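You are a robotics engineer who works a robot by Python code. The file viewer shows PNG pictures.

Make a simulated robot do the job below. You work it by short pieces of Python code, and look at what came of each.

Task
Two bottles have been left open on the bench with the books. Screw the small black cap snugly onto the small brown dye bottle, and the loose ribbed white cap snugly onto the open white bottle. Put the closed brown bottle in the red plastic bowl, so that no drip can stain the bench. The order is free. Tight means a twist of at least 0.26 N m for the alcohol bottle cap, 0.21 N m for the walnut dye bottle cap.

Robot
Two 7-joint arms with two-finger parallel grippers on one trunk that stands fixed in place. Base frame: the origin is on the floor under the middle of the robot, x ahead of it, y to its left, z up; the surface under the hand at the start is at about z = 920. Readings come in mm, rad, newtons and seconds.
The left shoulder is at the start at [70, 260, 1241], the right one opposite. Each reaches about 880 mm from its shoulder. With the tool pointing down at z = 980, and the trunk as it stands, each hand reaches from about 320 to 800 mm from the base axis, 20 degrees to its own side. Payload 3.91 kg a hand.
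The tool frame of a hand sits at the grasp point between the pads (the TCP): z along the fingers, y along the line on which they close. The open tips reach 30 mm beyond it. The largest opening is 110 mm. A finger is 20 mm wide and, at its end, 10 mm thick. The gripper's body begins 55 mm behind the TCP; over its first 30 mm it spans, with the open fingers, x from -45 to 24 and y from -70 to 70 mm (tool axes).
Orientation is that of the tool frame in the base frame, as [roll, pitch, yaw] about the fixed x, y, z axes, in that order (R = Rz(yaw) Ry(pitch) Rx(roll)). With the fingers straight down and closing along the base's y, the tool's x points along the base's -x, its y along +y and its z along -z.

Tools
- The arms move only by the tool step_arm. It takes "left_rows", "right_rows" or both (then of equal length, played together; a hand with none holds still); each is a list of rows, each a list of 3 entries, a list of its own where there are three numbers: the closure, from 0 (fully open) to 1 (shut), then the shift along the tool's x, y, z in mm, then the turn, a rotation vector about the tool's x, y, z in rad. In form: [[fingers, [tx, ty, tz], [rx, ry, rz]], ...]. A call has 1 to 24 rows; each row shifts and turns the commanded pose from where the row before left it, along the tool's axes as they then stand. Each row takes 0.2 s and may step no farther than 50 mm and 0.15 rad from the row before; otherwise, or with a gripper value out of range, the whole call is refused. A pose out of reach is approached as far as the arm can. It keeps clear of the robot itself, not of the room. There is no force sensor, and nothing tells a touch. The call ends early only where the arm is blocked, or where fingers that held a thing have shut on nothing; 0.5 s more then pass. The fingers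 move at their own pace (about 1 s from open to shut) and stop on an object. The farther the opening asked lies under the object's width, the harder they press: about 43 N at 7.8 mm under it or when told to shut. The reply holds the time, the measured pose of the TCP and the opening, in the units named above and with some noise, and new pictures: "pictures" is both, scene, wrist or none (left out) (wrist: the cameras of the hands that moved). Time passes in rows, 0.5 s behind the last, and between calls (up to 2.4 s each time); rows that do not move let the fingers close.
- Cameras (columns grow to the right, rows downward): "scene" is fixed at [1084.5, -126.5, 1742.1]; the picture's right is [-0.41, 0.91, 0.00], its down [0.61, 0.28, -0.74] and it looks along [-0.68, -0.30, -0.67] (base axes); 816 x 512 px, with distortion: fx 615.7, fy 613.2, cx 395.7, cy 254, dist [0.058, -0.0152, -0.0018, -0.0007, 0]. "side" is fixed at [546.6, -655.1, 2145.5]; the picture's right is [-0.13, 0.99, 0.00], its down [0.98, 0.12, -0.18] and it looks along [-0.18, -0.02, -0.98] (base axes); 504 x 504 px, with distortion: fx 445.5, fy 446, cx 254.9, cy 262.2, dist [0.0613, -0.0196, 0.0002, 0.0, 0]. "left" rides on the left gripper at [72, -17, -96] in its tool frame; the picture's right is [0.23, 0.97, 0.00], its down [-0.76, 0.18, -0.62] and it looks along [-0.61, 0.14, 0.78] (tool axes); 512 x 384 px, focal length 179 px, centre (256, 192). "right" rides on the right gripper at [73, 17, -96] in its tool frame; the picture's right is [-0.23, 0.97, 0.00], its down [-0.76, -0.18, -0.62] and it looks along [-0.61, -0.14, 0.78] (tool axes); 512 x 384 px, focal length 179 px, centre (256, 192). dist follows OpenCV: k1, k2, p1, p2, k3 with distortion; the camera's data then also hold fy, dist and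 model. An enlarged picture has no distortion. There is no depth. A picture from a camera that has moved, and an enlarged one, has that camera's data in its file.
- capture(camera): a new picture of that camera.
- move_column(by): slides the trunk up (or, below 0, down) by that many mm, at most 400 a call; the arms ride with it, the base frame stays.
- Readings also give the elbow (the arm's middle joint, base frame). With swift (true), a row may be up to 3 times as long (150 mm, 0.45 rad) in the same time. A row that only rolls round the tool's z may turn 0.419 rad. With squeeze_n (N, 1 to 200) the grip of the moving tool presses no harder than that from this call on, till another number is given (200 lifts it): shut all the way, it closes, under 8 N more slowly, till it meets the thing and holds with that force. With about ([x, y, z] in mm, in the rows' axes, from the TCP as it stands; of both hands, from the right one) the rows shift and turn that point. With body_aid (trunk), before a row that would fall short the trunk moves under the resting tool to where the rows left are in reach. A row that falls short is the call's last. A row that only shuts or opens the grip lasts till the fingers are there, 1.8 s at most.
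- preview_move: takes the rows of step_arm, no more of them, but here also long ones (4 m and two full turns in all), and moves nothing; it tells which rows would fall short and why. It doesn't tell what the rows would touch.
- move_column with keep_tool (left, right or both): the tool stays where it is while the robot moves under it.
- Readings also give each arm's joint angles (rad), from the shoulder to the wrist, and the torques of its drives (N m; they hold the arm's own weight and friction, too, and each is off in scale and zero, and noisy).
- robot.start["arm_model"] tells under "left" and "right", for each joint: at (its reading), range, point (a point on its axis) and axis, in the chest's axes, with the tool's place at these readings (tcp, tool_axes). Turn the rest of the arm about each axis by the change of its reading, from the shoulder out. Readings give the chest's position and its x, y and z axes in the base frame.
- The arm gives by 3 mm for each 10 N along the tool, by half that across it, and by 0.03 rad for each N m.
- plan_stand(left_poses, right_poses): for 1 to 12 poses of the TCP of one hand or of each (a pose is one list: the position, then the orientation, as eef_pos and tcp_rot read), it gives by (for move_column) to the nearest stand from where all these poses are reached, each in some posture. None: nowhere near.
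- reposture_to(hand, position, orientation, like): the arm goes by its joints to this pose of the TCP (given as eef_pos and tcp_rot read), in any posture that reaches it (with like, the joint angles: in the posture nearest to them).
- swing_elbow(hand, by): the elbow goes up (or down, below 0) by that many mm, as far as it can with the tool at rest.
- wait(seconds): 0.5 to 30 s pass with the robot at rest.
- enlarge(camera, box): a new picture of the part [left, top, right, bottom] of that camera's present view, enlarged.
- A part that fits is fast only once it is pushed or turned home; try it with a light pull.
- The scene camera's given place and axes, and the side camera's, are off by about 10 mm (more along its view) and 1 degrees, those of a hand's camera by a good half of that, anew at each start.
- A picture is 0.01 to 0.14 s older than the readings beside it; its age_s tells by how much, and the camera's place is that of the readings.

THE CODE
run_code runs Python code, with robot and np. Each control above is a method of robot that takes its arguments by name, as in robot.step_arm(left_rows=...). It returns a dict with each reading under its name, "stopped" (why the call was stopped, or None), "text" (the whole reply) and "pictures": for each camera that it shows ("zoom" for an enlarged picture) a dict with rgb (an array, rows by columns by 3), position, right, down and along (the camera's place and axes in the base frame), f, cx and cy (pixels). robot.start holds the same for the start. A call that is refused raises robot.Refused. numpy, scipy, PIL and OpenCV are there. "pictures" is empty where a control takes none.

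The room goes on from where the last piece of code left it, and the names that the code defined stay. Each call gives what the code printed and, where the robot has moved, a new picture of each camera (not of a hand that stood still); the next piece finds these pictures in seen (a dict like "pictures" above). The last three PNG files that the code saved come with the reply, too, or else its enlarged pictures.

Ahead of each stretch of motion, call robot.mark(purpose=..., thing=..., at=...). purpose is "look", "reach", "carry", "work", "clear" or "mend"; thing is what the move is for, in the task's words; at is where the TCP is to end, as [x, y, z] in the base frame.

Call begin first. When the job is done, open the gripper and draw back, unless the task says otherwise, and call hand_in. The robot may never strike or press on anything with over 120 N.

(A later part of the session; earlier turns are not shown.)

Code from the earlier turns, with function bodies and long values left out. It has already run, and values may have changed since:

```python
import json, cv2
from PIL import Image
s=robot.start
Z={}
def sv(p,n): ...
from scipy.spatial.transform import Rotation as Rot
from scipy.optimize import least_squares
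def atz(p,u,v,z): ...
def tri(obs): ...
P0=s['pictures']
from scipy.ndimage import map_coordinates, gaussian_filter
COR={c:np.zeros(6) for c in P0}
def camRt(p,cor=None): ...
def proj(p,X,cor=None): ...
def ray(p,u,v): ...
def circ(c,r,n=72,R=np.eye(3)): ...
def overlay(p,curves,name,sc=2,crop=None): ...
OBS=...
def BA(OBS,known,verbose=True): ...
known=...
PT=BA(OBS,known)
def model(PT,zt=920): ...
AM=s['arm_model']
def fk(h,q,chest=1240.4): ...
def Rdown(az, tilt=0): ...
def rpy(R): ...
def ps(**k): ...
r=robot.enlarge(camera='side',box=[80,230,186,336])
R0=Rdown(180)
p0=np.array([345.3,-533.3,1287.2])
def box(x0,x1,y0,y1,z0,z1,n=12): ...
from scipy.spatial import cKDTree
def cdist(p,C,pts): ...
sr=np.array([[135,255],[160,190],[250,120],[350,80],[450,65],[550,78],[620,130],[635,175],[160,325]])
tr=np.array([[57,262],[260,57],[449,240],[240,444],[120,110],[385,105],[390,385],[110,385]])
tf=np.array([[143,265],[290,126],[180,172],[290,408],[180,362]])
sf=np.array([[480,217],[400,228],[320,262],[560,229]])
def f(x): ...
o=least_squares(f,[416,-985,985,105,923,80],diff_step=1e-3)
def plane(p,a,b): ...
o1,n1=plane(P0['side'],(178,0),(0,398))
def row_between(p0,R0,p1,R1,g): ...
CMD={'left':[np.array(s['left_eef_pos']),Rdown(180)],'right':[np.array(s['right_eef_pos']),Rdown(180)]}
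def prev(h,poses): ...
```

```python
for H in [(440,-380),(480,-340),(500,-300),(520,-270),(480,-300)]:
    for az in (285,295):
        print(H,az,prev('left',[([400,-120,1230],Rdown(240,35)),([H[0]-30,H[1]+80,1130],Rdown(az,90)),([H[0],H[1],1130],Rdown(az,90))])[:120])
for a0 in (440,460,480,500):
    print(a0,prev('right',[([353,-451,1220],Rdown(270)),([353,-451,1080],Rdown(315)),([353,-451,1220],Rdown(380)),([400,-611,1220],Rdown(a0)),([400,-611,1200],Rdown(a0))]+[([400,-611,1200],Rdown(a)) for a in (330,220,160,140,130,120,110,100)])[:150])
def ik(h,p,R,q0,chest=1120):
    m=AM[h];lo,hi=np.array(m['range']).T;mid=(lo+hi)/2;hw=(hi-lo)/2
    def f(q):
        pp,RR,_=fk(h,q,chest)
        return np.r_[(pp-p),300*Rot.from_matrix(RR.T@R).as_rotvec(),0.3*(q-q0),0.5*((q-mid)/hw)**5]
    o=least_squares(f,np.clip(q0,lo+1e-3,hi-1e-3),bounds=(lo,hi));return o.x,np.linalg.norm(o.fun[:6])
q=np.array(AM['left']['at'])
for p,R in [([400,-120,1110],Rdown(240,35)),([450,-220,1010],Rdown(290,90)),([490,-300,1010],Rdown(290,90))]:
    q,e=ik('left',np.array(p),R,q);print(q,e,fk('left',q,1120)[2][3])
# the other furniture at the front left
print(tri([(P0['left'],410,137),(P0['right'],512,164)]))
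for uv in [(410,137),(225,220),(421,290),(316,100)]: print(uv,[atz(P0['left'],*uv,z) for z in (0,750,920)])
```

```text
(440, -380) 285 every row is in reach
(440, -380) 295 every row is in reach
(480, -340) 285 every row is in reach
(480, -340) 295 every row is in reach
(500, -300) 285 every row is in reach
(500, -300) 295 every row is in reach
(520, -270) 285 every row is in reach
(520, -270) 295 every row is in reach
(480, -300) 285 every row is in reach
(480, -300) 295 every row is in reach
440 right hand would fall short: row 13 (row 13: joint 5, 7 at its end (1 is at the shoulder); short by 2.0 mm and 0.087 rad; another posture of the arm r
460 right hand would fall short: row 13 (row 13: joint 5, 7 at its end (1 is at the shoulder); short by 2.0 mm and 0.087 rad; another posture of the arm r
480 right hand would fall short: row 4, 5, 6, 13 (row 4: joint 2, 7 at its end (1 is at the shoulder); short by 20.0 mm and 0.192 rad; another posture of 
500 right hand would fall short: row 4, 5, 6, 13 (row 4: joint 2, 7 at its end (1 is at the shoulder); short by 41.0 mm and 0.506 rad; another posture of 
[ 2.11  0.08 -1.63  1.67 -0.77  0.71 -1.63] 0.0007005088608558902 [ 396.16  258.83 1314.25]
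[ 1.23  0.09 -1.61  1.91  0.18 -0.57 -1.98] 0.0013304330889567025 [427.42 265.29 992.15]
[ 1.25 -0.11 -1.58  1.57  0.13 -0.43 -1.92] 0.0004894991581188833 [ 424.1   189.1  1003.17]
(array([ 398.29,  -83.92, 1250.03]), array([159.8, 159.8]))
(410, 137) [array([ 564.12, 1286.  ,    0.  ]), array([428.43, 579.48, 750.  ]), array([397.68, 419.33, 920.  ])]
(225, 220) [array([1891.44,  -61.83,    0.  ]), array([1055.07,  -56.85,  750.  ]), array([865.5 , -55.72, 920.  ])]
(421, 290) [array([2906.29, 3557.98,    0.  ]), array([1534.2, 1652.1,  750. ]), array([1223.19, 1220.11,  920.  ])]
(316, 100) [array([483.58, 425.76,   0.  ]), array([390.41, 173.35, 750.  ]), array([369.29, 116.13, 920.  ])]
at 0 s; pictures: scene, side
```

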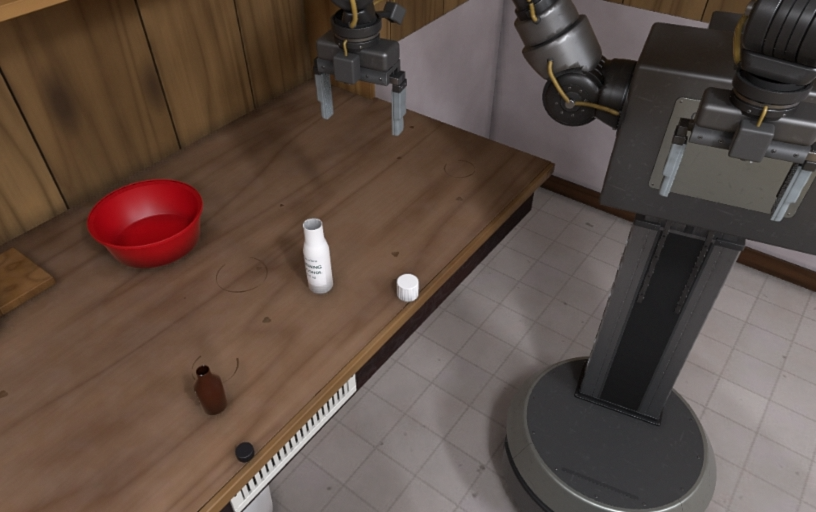

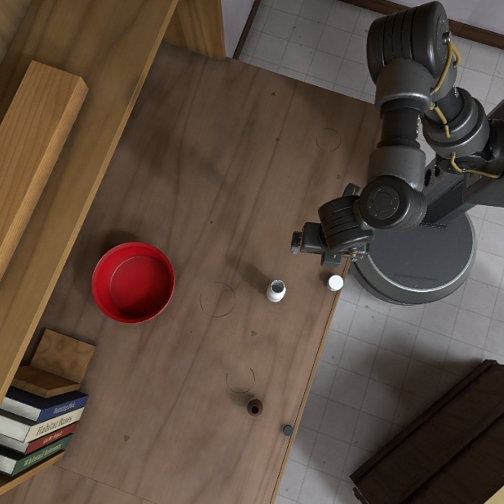

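```python
from scipy.interpolate import PchipInterpolator
ST={'left':np.array([385.0,-32.6,1317.1,180,0]),'right':np.array([344.8,-533.1,1287.1,180,0])}
G={'left':110.,'right':110.}
LOG=[]
def pose(st): return np.array(st[:3],float),Rdown(st[3],st[4])
def plan(h,wps,v=40,w=0.145,n=None,ramp=2):
    W=np.vstack([ST[h]]+[np.array(a,float) for a in wps])
    def cost(A):
        d=np.diff(A,axis=0);return np.maximum(np.linalg.norm(d[:,:3],axis=1)/v,np.radians(np.hypot(d[:,3],d[:,4]))/w)+1e-9
    c=np.r_[0,np.cumsum(cost(W))];F=PchipInterpolator(c,W)
    u=np.linspace(0,c[-1],600);L=np.r_[0,np.cumsum(cost(F(u)))]
    def prof(n):
        i=np.arange(n);return np.minimum(1,np.minimum((i+1)/(ramp+1),(n-i)/(ramp+1)))
    if n is None:
        n=1
        while prof(n).sum()<L[-1]: n+=1
    pr=prof(n);return F(np.interp(np.cumsum(pr)/pr.sum()*L[-1],L,u))
def torows(h,S,g=None):
    g=G[h] if g is None else g
    gs=[g]*len(S) if np.isscalar(g) else g
    p,R=pose(ST[h]);rows=[]
    for st,gg in zip(S,gs):
        p1,R1=pose(st);r=row_between(p,R,p1,R1,1-gg/110.)
        rows.append([r[0],[round(a,4) for a in r[1]],[round(a,6) for a in r[2]]]);p,R=p1,R1
    return rows,gs[-1]
def report(r,hs=('left','right')):
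    print('t',r['time_s'],'stopped',r['stopped'],'chest',r['chest position'][2])
    for h in hs:
        p,R=pose(ST[h]);Rm=Rot.from_euler('xyz',r[h+'_tcp_rot']).as_matrix()
        print(h,'cmd',ST[h],'dpos',np.array(r[h+'_eef_pos'])-p,'drot',np.degrees(Rot.from_matrix(Rm@R.T).as_rotvec()),'w',r[h+'_gripper_width'])
        print('   q',r[h+'_joint angles'],'tau',r[h+'_joint torques'],'elbow',r[h+'_elbow'])
def play(R=None,L=None,gR=None,gL=None,check=True,**kw):
    a={};new={}
    for h,S,g in (('right',R,gR),('left',L,gL)):
        if S is not None: a[h+'_rows'],gg=torows(h,S,g);new[h]=(np.array(S[-1],float),gg)
    if check:
        t=robot.preview_move(**a)['text']
        if 'short' in t: raise RuntimeError(t)
    r=robot.step_arm(**a,**kw)
    for h,(st,gg) in new.items(): ST[h]=st;G[h]=gg
    LOG.append((dict(ST),{k:v for k,v in r.items() if k!='pictures'}));print('rows',len(list(a.values())[0]),end=' ');report(r,list(new))
    if r['stopped']: print(r['text'])
    return r
SIZE={'scene':(816,512),'side':(504,504),'left':(512,384),'right':(512,384)}
def cap(cam):
    p=robot.capture(camera=cam)['pictures'][cam];p['cam']=cam;p['st']=dict(ST);return p
def zoomat(cam,X,half):
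    p=cap(cam);u,v=proj(p,np.array(X,float))[0];R,t=camRt(p);d=(np.array(X)-t)@R[:,2]
    W,H=SIZE[cam];hh=min(max(half*p['f']/d,H/12),H/2);hw=hh*W/H
    u=np.clip(u,hw,W-hw);v=np.clip(v,hh,H-hh)
    z=robot.enlarge(camera=cam,box=[int(round(a)) for a in (u-hw,v-hh,u+hw,v+hh)])['pictures']['zoom'];z['cam']=cam;z['st']=dict(ST);return z
robot.mark(purpose='reach',thing='loose ribbed white cap',at=[353,-451.5,958])
r=robot.move_column(by=-110)
for h in ST: ST[h]=ST[h]-[0,0,110,0,0]
report(r)
r=play(R=plan('right',[[351,-470,1090,260,0],[353,-451.5,1005,320,0]]),gR=66)
```

```text
t 1.9 stopped None chest 1131.4
left cmd [ 385.   -32.6 1207.1  180.     0. ] dpos [0.  0.2 0. ] drot [-0.03 -0.06  0.03] w 109.9
   q [2.738, -0.08, -2.005, 1.634, -0.846, 1.122, -2.822] tau [12.91, 10.34, 3.14, -6.6, 0.12, 0.01, 0.03] elbow [228.4, 203.2, 1471.5]
right cmd [ 344.8 -533.1 1177.1  180.     0. ] dpos [ 0.6 -0.4  1.4] drot [ 0.03 -0.06 -0.03] w 109.9
   q [0.035, 2.529, -0.073, 1.827, -1.215, 0.909, 1.946] tau [7.51, 13.36, 4.45, -4.87, 0.31, 0.18, -0.23] elbow [91.0, -479.8, 1442.3]
rows 19 t 6.2 stopped None chest 1131.1
right cmd [ 353.  -451.5 1005.   320.     0. ] dpos [ 0.5 -0.7  0.6] drot [0.08 0.23 0.01] w 65.8
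   q [-0.202, 2.257, 0.147, 2.279, -1.03, 0.429, 0.079] tau [9.3, 12.79, 4.51, -2.61, 0.24, 0.1, -0.23] elbow [146.7, -547.7, 1364.0]
at 6 s; pictures: scene, right, left, side
```

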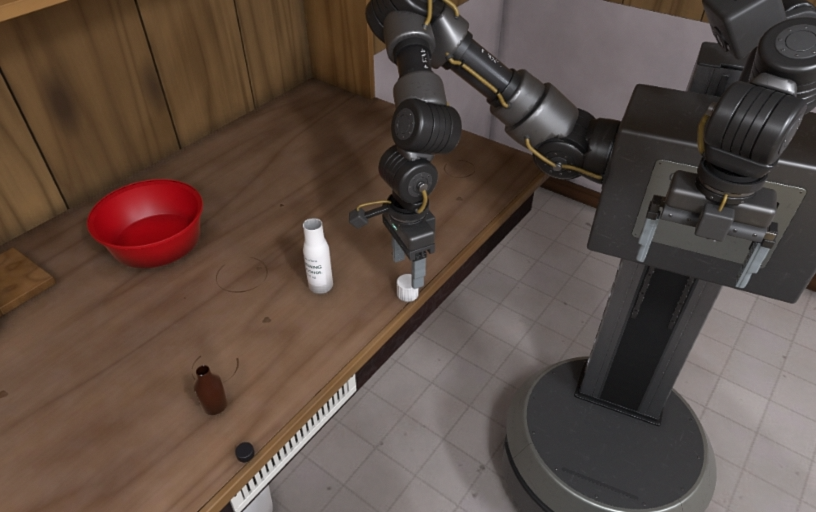

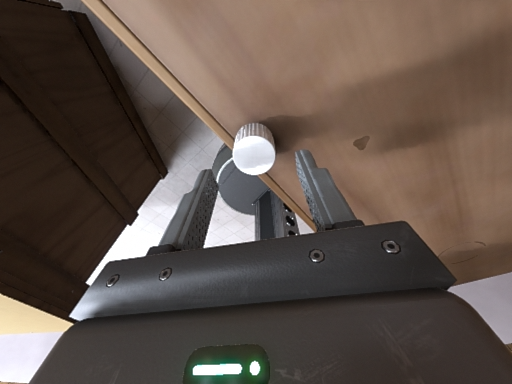

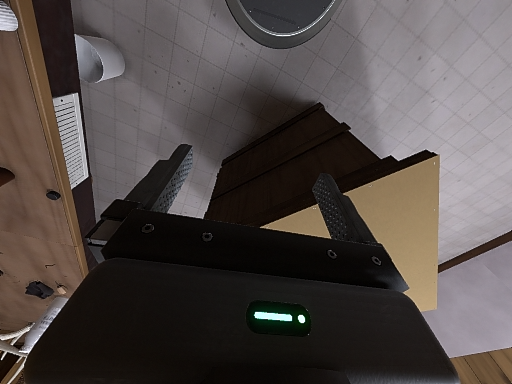

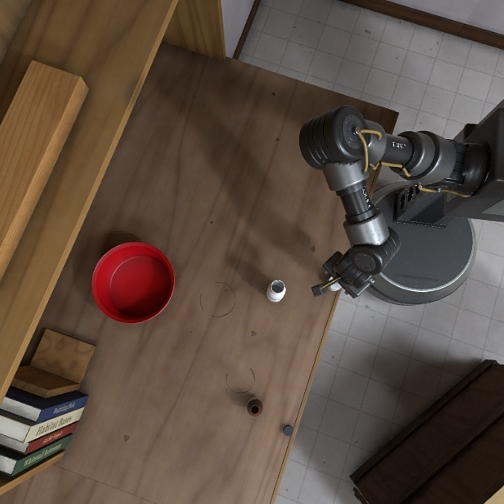

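```python
S1=dict(seen)
for c in S1: S1[c]['cam']=c
print('desk corner',tri([(P0['left'],410,137),(S1['left'],439,154)]))
Z['r1']=zoomat('right',[353,-451.5,962],45);Z['s1']=zoomat('scene',[353,-451.5,975],60);Z['r1s']=zoomat('right',PT['spot'],20)
print(Z['r1']['position'],Z['r1s']['position'],S1['right']['position'],Z['r1']['f'])
def pads(h,w,st=None):
    p,R=pose(ST[h] if st is None else st);out=[]
    for sg in (-1,1): out.append(p+box(-10,10,sg*w/2,sg*w/2,-30,30)@R.T)
    return out
overlay(Z['r1'],model(PT)+pads('right',66),'a');overlay(Z['s1'],model(PT)+pads('right',66),'b');overlay(Z['r1s'],[PT['spot'][None]],'c');
```

```text
desk corner (array([400.29, 437.49, 900.9 ]), array([0.86, 0.86]))
[ 397.6 -510.6 1101.4] [ 397.6 -510.6 1101.4] [ 397.6 -510.6 1101.4] 653.3
at 6 s; pictures: a.png, b.png, c.png
```

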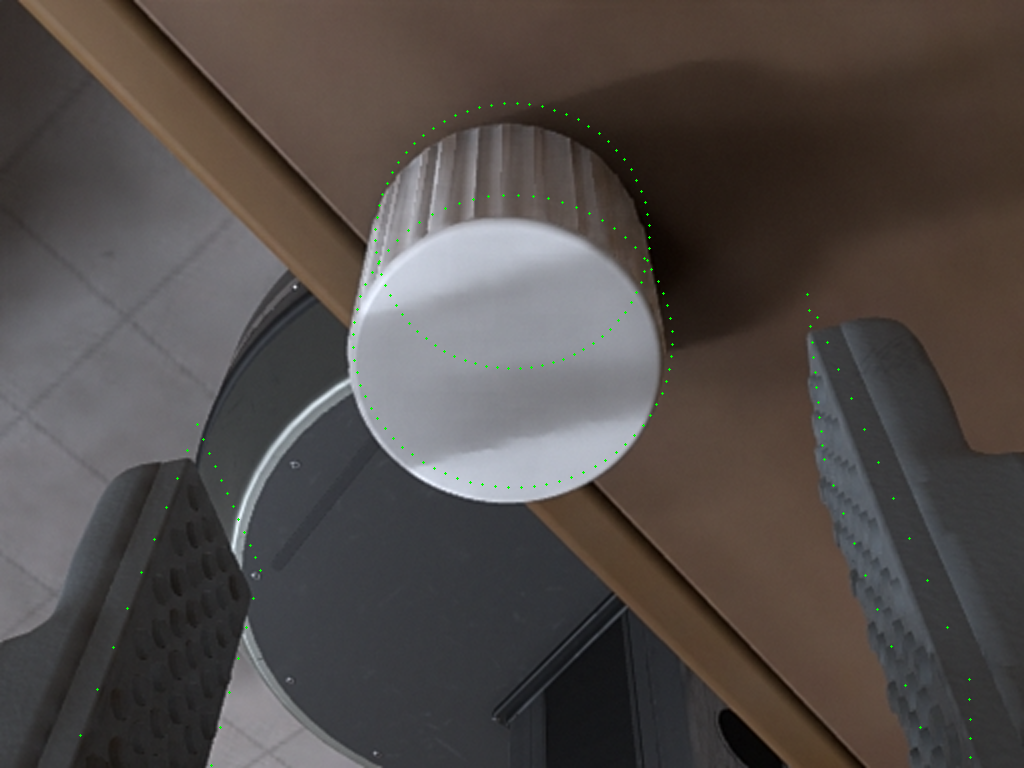

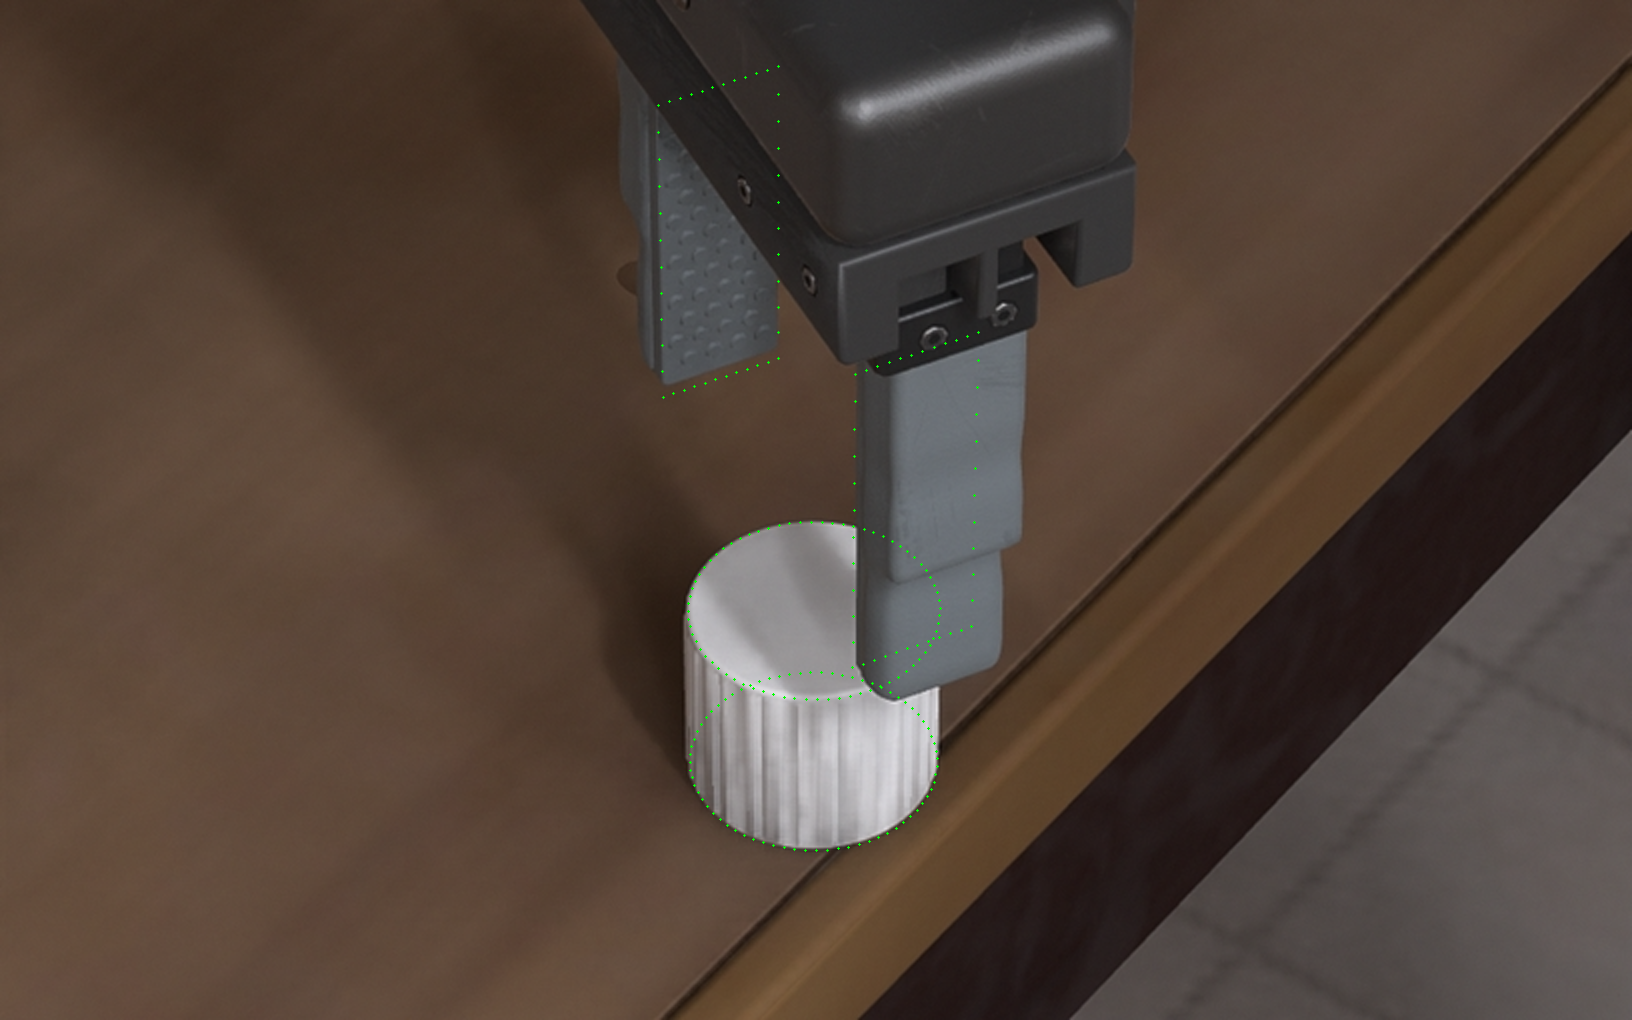

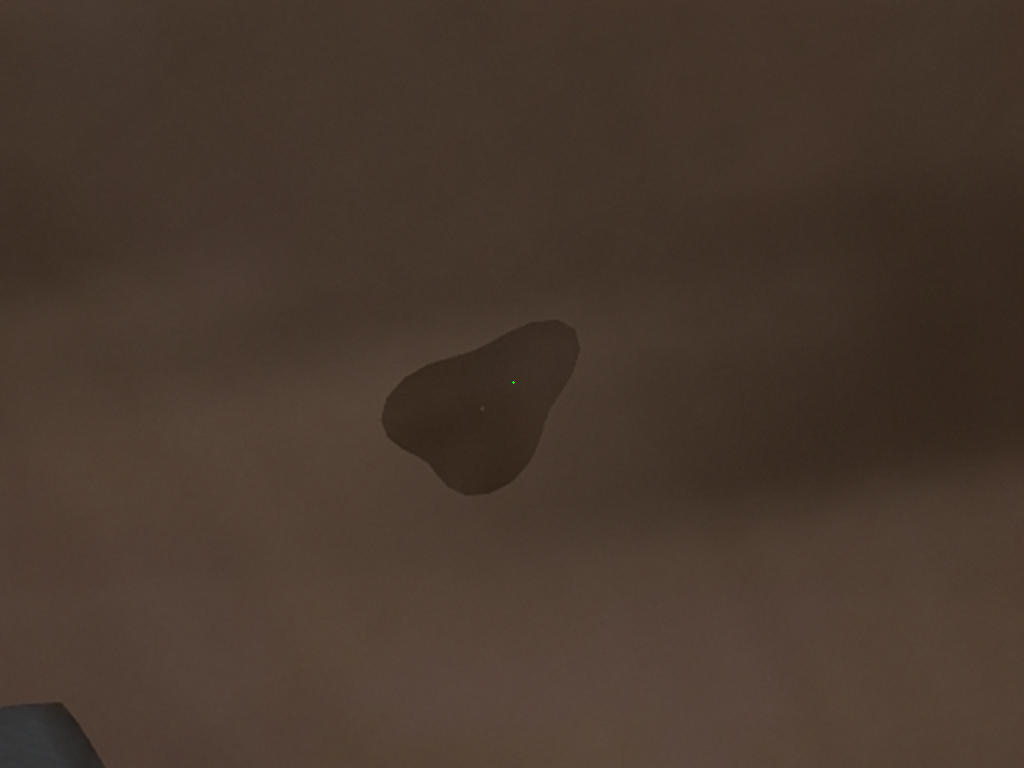

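```python
MOUNT={'right':(np.array([73.,17,-96]),np.stack([[-.2264,.9741,0],[-.7627,-.1772,-.622],[-.6058,-.1409,.7831]],1)),
       'left':(np.array([72.,-17,-96]),np.stack([[.2277,.9737,0],[-.7616,.1781,-.6236],[-.6072,.142,.7818]],1))}
START={'left':np.array([385.0,-32.6,1317.1,180,0]),'right':np.array([344.8,-533.1,1287.1,180,0])}
for k in ('sw','sb','sg','tw','tb','rw','rb','lw','lb'): Z[k]['st']=START
for c in P0: P0[c]['st']=START
DEV={}
def skey(h,st): return (h,)+tuple(np.round(st,2))
def tpose(h,st,cor=None):
    p,R=pose(st);k=skey(h,st);d=(cor or {}).get(k,DEV.get(k))
    if d is not None: p=p+d[:3];R=Rot.from_rotvec(d[3:]).as_matrix()@R
    return p,R
def camRt(p,cor=None):
    h=p['cam'];c=(COR if cor is None else cor)[h]
    if h in MOUNT and 'st' in p:
        pt,Rt=tpose(h,p['st'][h],cor);R=Rt@MOUNT[h][1];t=pt+Rt@MOUNT[h][0]
    else: R=np.stack([p['right'],p['down'],p['along']],1);t=np.array(p['position'])
    return R@Rot.from_rotvec(c[3:]).as_matrix(),t+R@c[:3]
def BA(OBS,known,show=None):
    names=list(OBS);cams=list(COR);keys=[]
    for n in names:
        for ob in OBS[n]:
            p=ob[0]
            for h in MOUNT:
                if p['cam']==h or n.startswith(h+':'):
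                    k=skey(h,p['st'][h])
                    if k not in keys: keys.append(k)
    X0=[PT[n] if n in PT else (np.array(known[n][0],float) if n in known else tri([o[:3] for o in OBS[n]])[0]) for n in names]
    sig={'scene':[7,7,12,.012,.012,.012],'side':[7,7,12,.012,.012,.012],'left':[3.5,3.5,5,.007,.007,.007],'right':[3.5,3.5,5,.007,.007,.007]}
    for k in keys: sig[k]=[.4,.4,.5,.002,.002,.002]
    allk=cams+keys;N=6*len(allk)
    def f(x,lab=None):
        cor={c:x[6*i:6*i+6] for i,c in enumerate(allk)};X=x[N:].reshape(-1,3);r=[]
        for c in allk: r+=list(cor[c]/sig[c])
        for n,Xn in zip(names,X):
            for ob in OBS[n]:
                p,u,v=ob[:3];Xw=Xn
                if ':' in n: h=n.split(':')[0];pt,Rt=tpose(h,p['st'][h],cor);Xw=pt+Rt@Xn
                e=(proj(p,Xw,cor)[0]-[u,v])/(ob[3] if len(ob)>3 else 1.0);r+=list(e)
                if lab is not None and np.abs(e).max()>1.8: print('  resid',n,p['cam'],e)
            if n in known: r+=list((Xn-known[n][0])/np.array(known[n][1]))
        return np.array(r)
    x0=np.r_[np.concatenate([COR[c] for c in cams]+[DEV.get(k,np.zeros(6)) for k in keys]),np.ravel(X0)]
    o=least_squares(f,x0,x_scale='jac');sd=np.sqrt(np.diag(np.linalg.inv(o.jac.T@o.jac)));f(o.x,1)
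    for i,c in enumerate(allk):
        (COR if c in cams else DEV)[c]=o.x[6*i:6*i+6]
        if c in cams or (c==skey(c[0],ST[c[0]])): print(c if c in cams else 'dev '+c[0],o.x[6*i:6*i+3],np.degrees(o.x[6*i+3:6*i+6]))
    for i,n in enumerate(names):
        PT[n]=o.x[N+3*i:N+3+3*i]
        if show is None or n in show: print(n,PT[n],sd[N+3*i:N+3+3*i])
    print('cost',o.cost)
for n in ('tipR','tipL'): OBS.pop(n);known.pop(n)
OBS['right:t1']=[(Z['sg'],267,409,1.5)];known['right:t1']=([0,-55,29],[.4,.4,.8])
OBS['right:t2']=[(Z['sg'],486.5,473,1.5)];known['right:t2']=([-9.6,55,29],[.4,.4,.8])
OBS['right:c1']=[(Z['r1'],95,230,2)];known['right:c1']=([9.6,-33,29],[.4,.3,.8])
OBS['right:c2']=[(Z['r1'],125,298,2)];known['right:c2']=([-9.6,-33,29],[.4,.3,.8])
OBS['right:c3']=[(Z['r1'],405,165,2),(Z['s1'],332,192,1.5)];known['right:c3']=([9.6,33,29],[.4,.3,.8])
OBS['right:c4']=[(Z['s1'],388,173,1.5)];known['right:c4']=([-9.6,33,29],[.4,.3,.8])
OBS['spot'].append((Z['r1s'],241,204,2))
OBS['wcap'].append((Z['r1'],253,178,1.5))
BA(OBS,known)
overlay(Z['r1'],model(PT)+pads('right',66),'a');
```

```text
scene [-6.41 -8.56 -6.37] [-0.4  -0.59  0.36]
right [ 1.04 -1.65  1.57] [0.   0.02 0.02]
left [-0.5  -0.57 -8.62] [ 0.07 -0.38 -0.  ]
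side [ 5.39 -0.17 -3.  ] [0.07 0.07 0.53]
dev right [-0.06  0.01  0.2 ] [0.   0.02 0.03]
wrim [ 400.49 -611.06 1071.22] [0.7  0.66 0.9 ]
wcap [ 353.94 -451.95  951.98] [0.59 0.54 0.99]
brim [ 698.25 -632.26 1008.07] [1.35 1.5  1.57]
bcap [ 749.59 -539.33  929.72] [1.43 1.63 1.79]
spot [ 263.49 -517.91  921.14] [1.35 0.72 1.57]
right:t1 [ -0.16 -55.14  29.43] [0.39 0.38 0.67]
right:t2 [-9.62 55.22 29.72] [0.39 0.38 0.67]
right:c1 [  9.51 -33.09  28.54] [0.35 0.28 0.67]
right:c2 [ -9.58 -33.14  28.64] [0.36 0.27 0.66]
right:c3 [ 9.61 33.18 28.91] [0.33 0.27 0.61]
right:c4 [-9.52 33.02 29.02] [0.35 0.29 0.63]
cost 13.725375058345326
at 6 s; pictures: a.png
```

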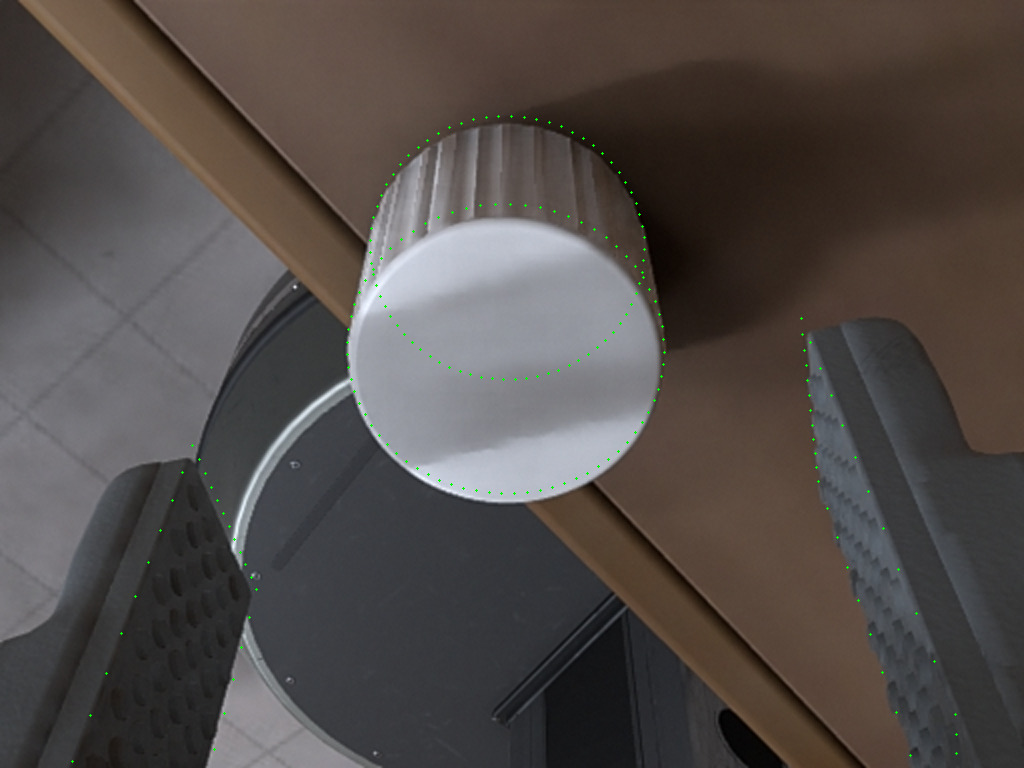

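```python
OBS['wcap'][-1]=(Z['r1'],253,182.5,1.5)
BA(OBS,known,show=['wcap','wrim','spot'])
c=PT['wcap']
S=plan('right',[[c[0],c[1],957,320,0]],v=20)
S=np.vstack([S,S[-1]])
r=play(R=S,gR=[66]*(len(S)-1)+[0],squeeze_n=20)
Z['r2']=zoomat('right',[c[0],c[1],940],35)
overlay(Z['r2'],model(PT)+pads('right',39),'a');
```

```text
scene [ -5.82 -10.07  -5.13] [-0.46 -0.62  0.28]
right [ 0.89 -1.69  1.54] [0.03 0.07 0.06]
left [-0.65 -0.62 -8.81] [ 0.1  -0.35 -0.01]
side [ 4.43  0.31 -2.17] [0.1  0.14 0.49]
dev right [-0.06 -0.    0.18] [-0.01  0.02  0.01]
wrim [ 400.34 -610.77 1071.2 ] [0.7  0.66 0.9 ]
wcap [ 353.66 -451.57  952.52] [0.59 0.54 0.99]
spot [ 263.16 -518.01  920.84] [1.35 0.72 1.58]
cost 11.079090880382777
rows 6 t 9.8 stopped None chest 1131.0
right cmd [ 353.66 -451.57  957.    320.      0.  ] dpos [-0.66 -0.13 -0.8 ] drot [ 0.08  0.23 -0.11] w 38.5
   q [-0.333, 2.21, 0.141, 2.299, -0.981, 0.284, 0.099] tau [10.37, 13.19, 3.58, -2.3, 0.17, 0.26, -0.29] elbow [169.0, -562.2, 1337.1]
at 10 s; pictures: scene, right, side, a.png
```

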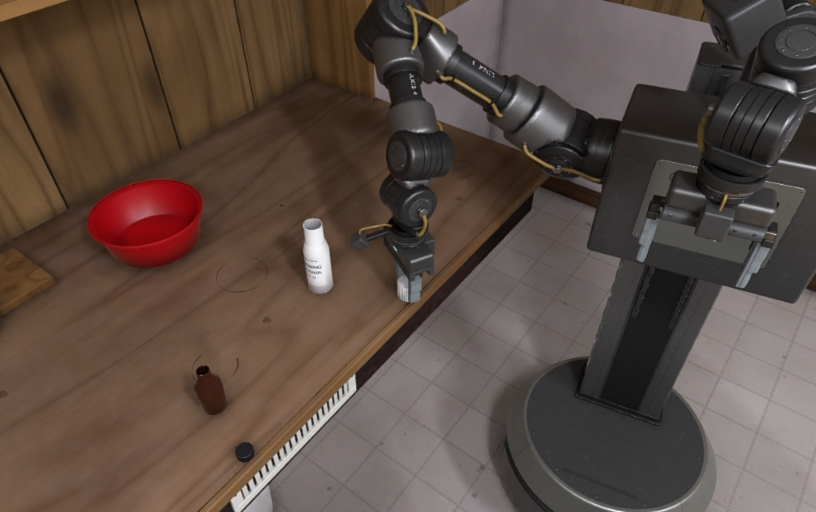

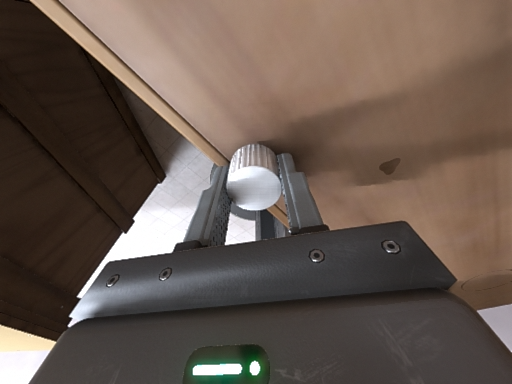

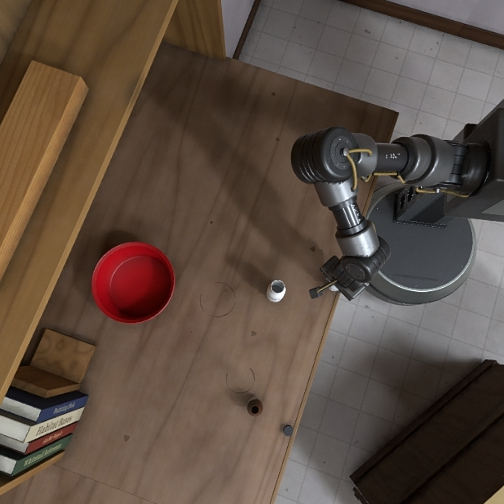

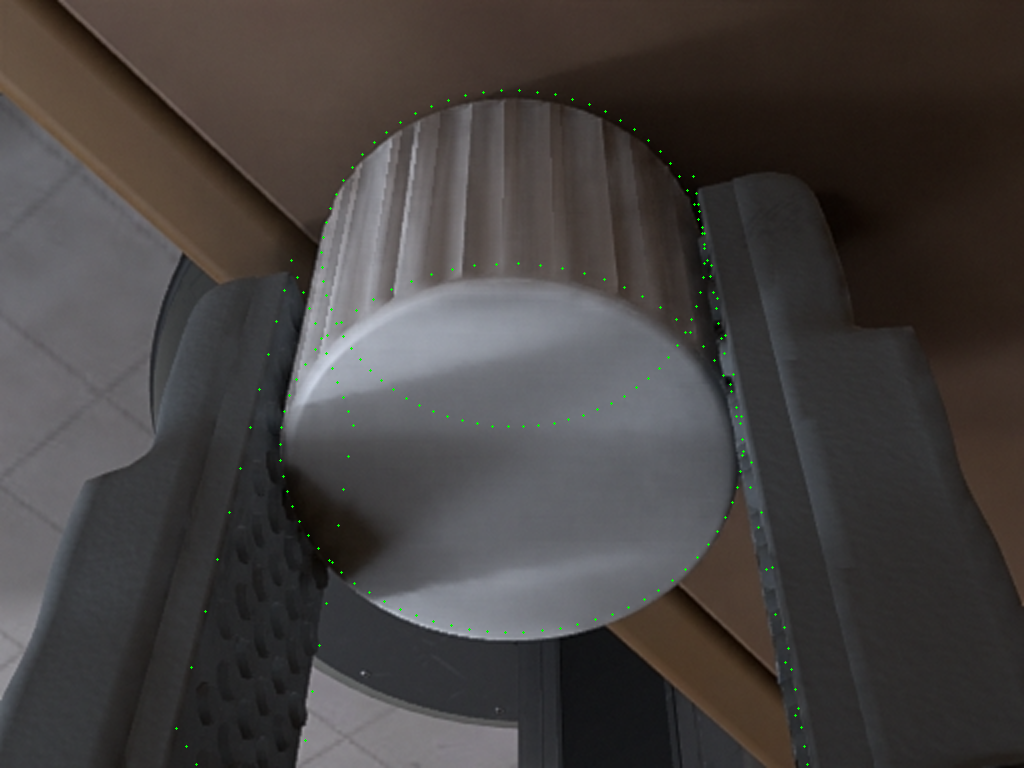

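```python
w=PT['wrim']
robot.mark(purpose='carry',thing='ribbed white cap onto the open white bottle',at=[400.3,-610.8,1082])
r=play(R=plan('right',[[358,-468,1075,360,0],[385,-560,1138,410,0],[w[0],w[1],1130,445,0]]))
Z['r3']=zoomat('right',[w[0],w[1],1092],40);Z['s3']=zoomat('scene',[w[0],w[1],1095],55)
def held(h,c,r,st=None):
    p,R=tpose(h,ST[h] if st is None else st);return p+circ(c,r)@R.T
cv=[circ(w,16.5),held('right',[-.7,0,37],19.5),held('right',[-.7,0,4.5],19.5)]+pads('right',39)
overlay(Z['r3'],cv,'a');overlay(Z['s3'],cv,'b');
```

```text
rows 18 t 13.9 stopped None chest 1131.6
right cmd [ 400.34 -610.77 1130.    445.      0.  ] dpos [ 0.86 -0.43  0.1 ] drot [-0.28  0.06 -0.15] w 38.4
   q [-0.216, 2.478, -0.175, 1.543, -1.084, 0.887, -2.824] tau [11.83, 15.36, 2.91, -4.72, 0.11, 0.15, -0.35] elbow [166.7, -493.7, 1415.7]
at 14 s; pictures: scene, right, side, a.png, b.png
```

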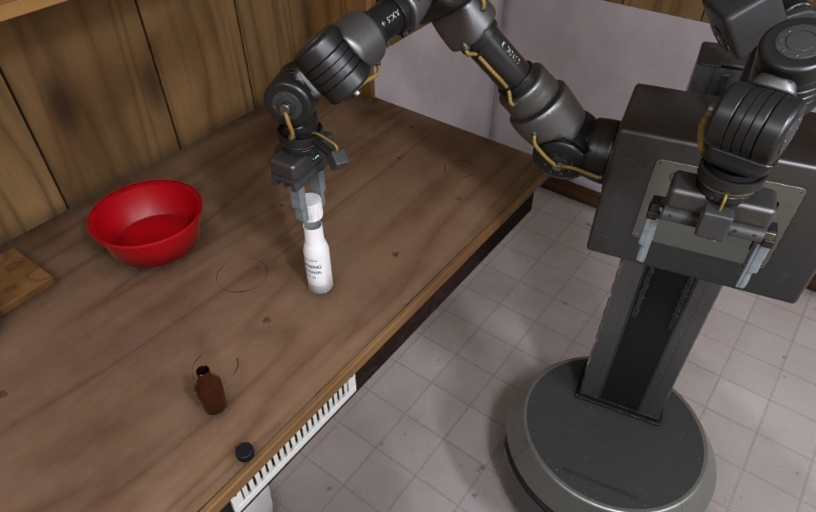

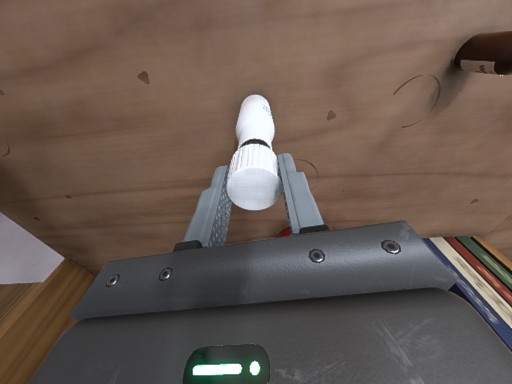

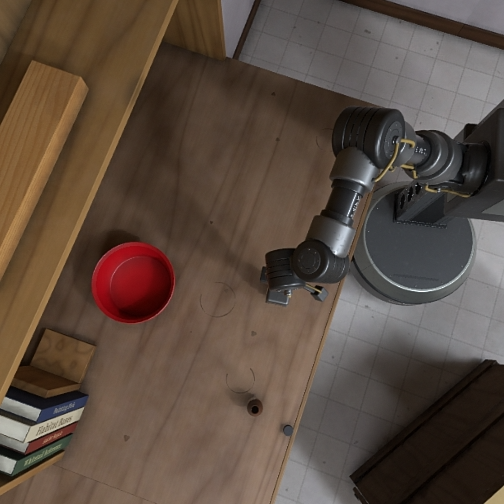

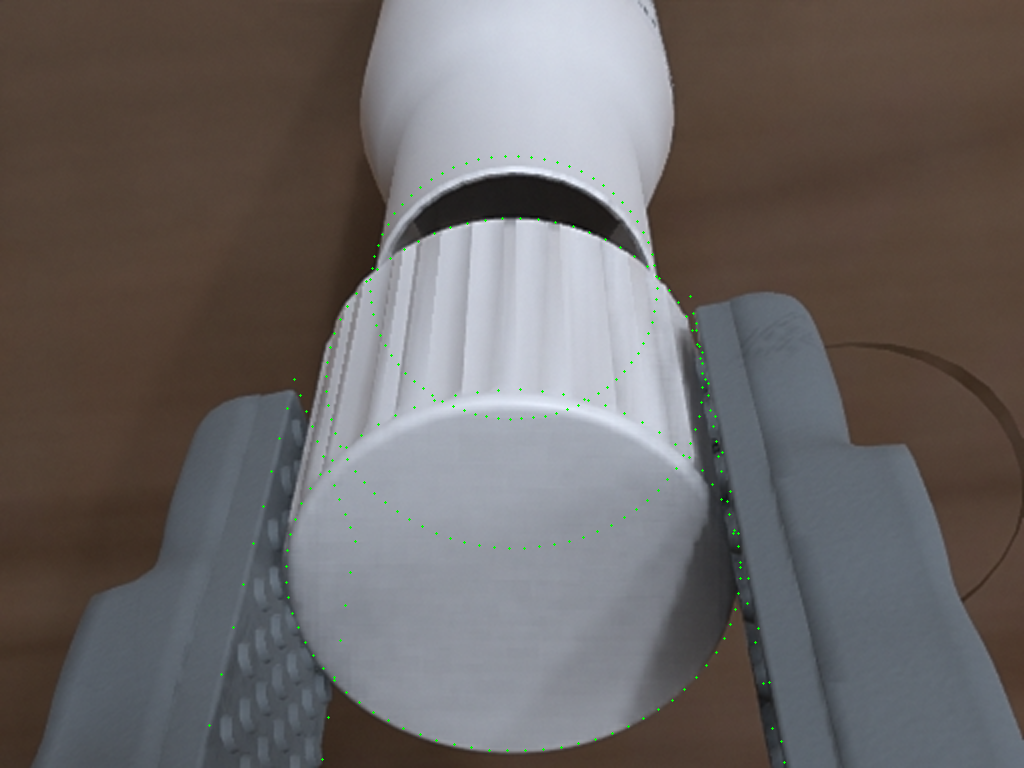

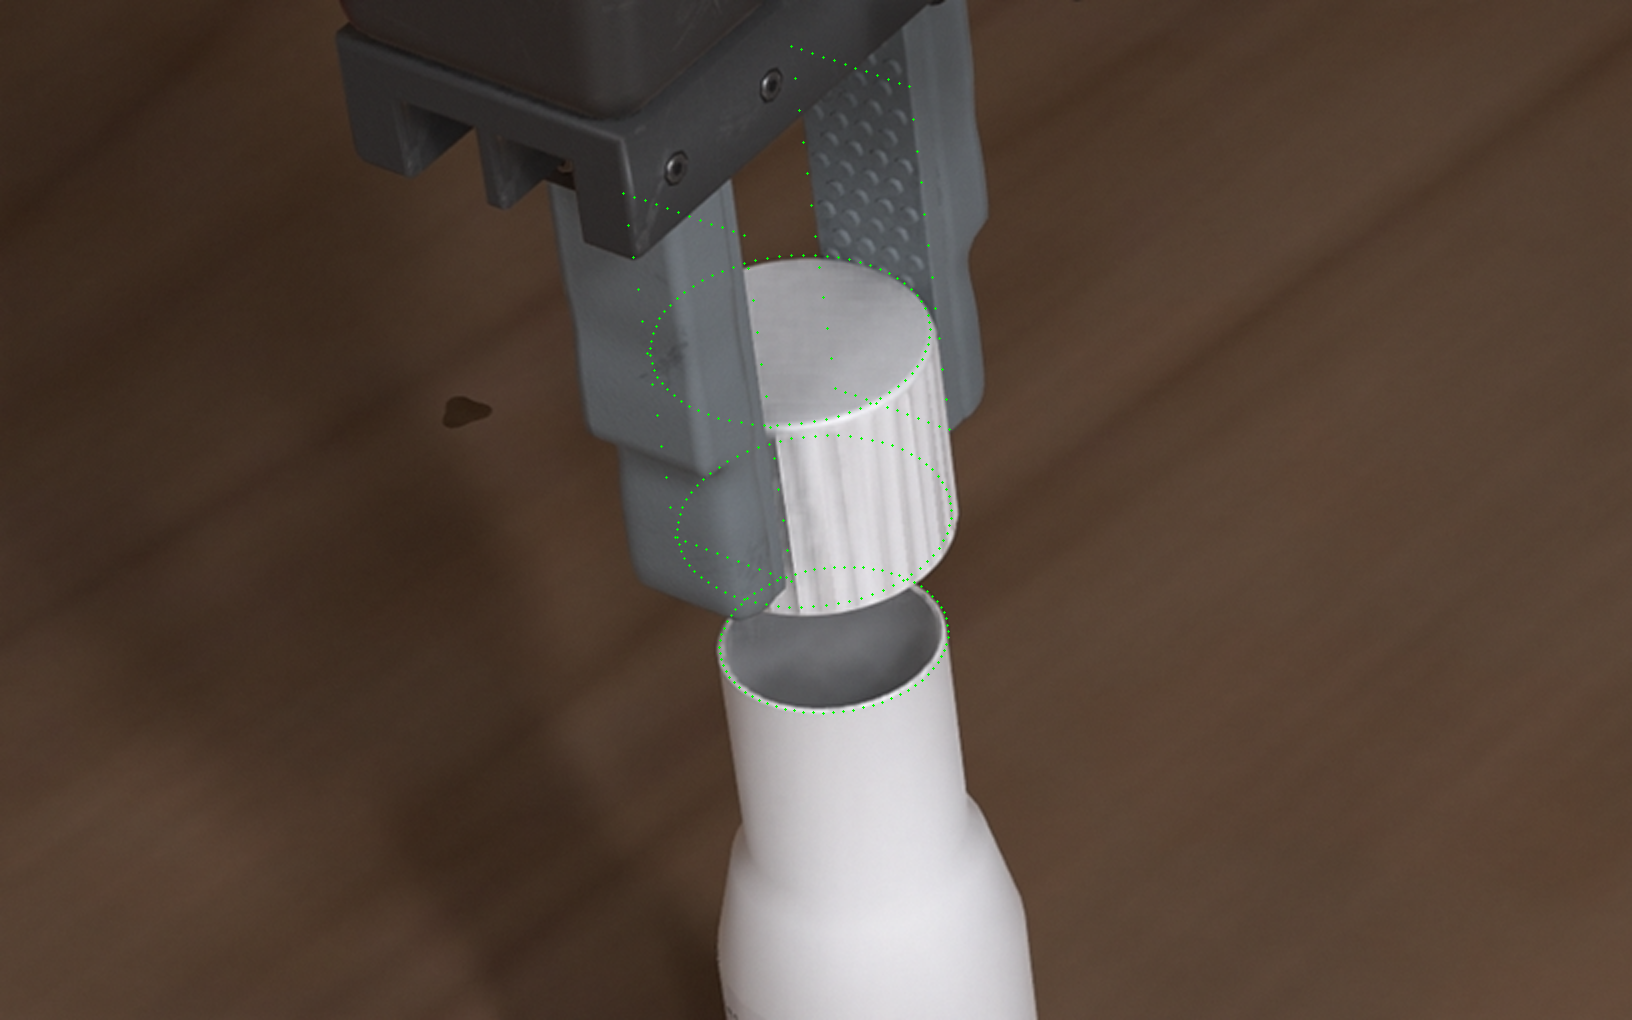

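```python
def edges(p,C,mask,pol=0,rng=8,sig=1.0,thr=2):
    im=gaussian_filter(p['rgb'].astype(float),(sig,sig,0));uv=proj(p,C)
    T=np.roll(uv,-1,0)-np.roll(uv,1,0);Nn=np.stack([T[:,1],-T[:,0]],1);Nn/=np.linalg.norm(Nn,axis=1)[:,None]
    if ((uv-uv.mean(0))*Nn).sum()<0: Nn=-Nn
    ts=np.arange(-rng,rng+.01,.25);out=[]
    for a,n in zip(uv,Nn):
        if not mask(*a): continue
        q=a+ts[:,None]*n-.5
        g=np.stack([np.gradient(map_coordinates(im[...,k],[q[:,1],q[:,0]],order=3,mode='nearest'),.25) for k in range(3)],1)
        sc=np.linalg.norm(g,axis=1)/1.73 if pol==0 else pol*g.mean(1)
        i=sc.argmax()
        if sc[i]>thr and 0<i<len(ts)-1: out.append(a+ts[i]*n)
    return np.array(out)
def cres(p,pts,c,r):
    R,t=camRt(p);d=np.c_[(pts[:,0]-p['cx'])/p['f'],(pts[:,1]-p['cy'])/p['f'],np.ones(len(pts))]@R.T
    X=t+d*((c[2]-t[2])/d[:,2])[:,None];return np.linalg.norm(X[:,:2]-c[:2],axis=1)-r
def fitc(obs,c0,r0,sr=1,sz=20):
    o=least_squares(lambda x:np.concatenate([cres(p,e,x[:3],x[3])/.15 for p,e in obs]+[[(x[3]-r0)/sr,(x[2]-c0[2])/sz]]),np.r_[c0,r0],loss='soft_l1')
    print('fit',o.x,'rms',np.sqrt(np.mean(o.fun**2))*.15,'sd',np.sqrt(np.diag(np.linalg.inv(o.jac.T@o.jac))));return o.x
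def showpts(p,Es,curves,name):
    im=overlay(p,curves,None)
    for E in Es:
        for u,v in E: cv2.circle(im,(int(round(u*2-.5)),int(round(v*2-.5))),1,(255,0,0),-1)
    Image.fromarray(im).save(name+'.png')
e1=edges(Z['r3'],circ(w-[0,1,0],15.6),lambda u,v:v<113,pol=1)
e2=edges(Z['s3'],circ(w,15.6),lambda u,v:v>312,pol=1,rng=5)
A=fitc([(Z['r3'],e1),(Z['s3'],e2)],w,15.6)
cb=held('right',[-.7,0,37],19.5)
e3=edges(Z['r3'],cb,lambda u,v:v<122,pol=-1,rng=5)
e4=edges(Z['s3'],cb,lambda u,v:v>258 and u>388,pol=-1,rng=7)
ct=held('right',[-.7,0,5.5],19.5)
e5=edges(Z['r3'],ct,lambda u,v:v>290,pol=-1,rng=6)
T=fitc([(Z['r3'],e5),(Z['s3'],edges(Z['s3'],ct,lambda u,v:v<152 and u>378,pol=-1,rng=5))],ct.mean(0),19.5)
B=fitc([(Z['r3'],e3),(Z['s3'],e4)],cb.mean(0),19.8,sr=.1)
print(B-A,T-A)
showpts(Z['r3'],[e1,e3,e5],[circ(A[:3],A[3]),circ(B[:3],B[3])],'a');showpts(Z['s3'],[e2,e4],[circ(A[:3],A[3]),circ(B[:3],B[3])],'b')
Z['r3s']=zoomat('right',PT['spot'],20)
Z['r3b']=zoomat('right',[660,-650,930],70);sv(Z['r3b'],'c')
```

```text
fit [ 400.   -611.58 1070.44   15.32] rms 0.20148381314051267 sd [0.12 0.06 0.09 0.06]
fit [ 399.56 -612.87 1124.28   19.28] rms 0.2858996289367164 sd [0.07 0.11 0.14 0.09]
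fit [ 398.6  -612.35 1090.11   19.79] rms 0.21945143340113632 sd [0.15 0.13 0.14 0.1 ]
[-1.4  -0.77 19.67  4.47] [-0.44 -1.29 53.85  3.96]
at 14 s; pictures: a.png, b.png, c.png
```

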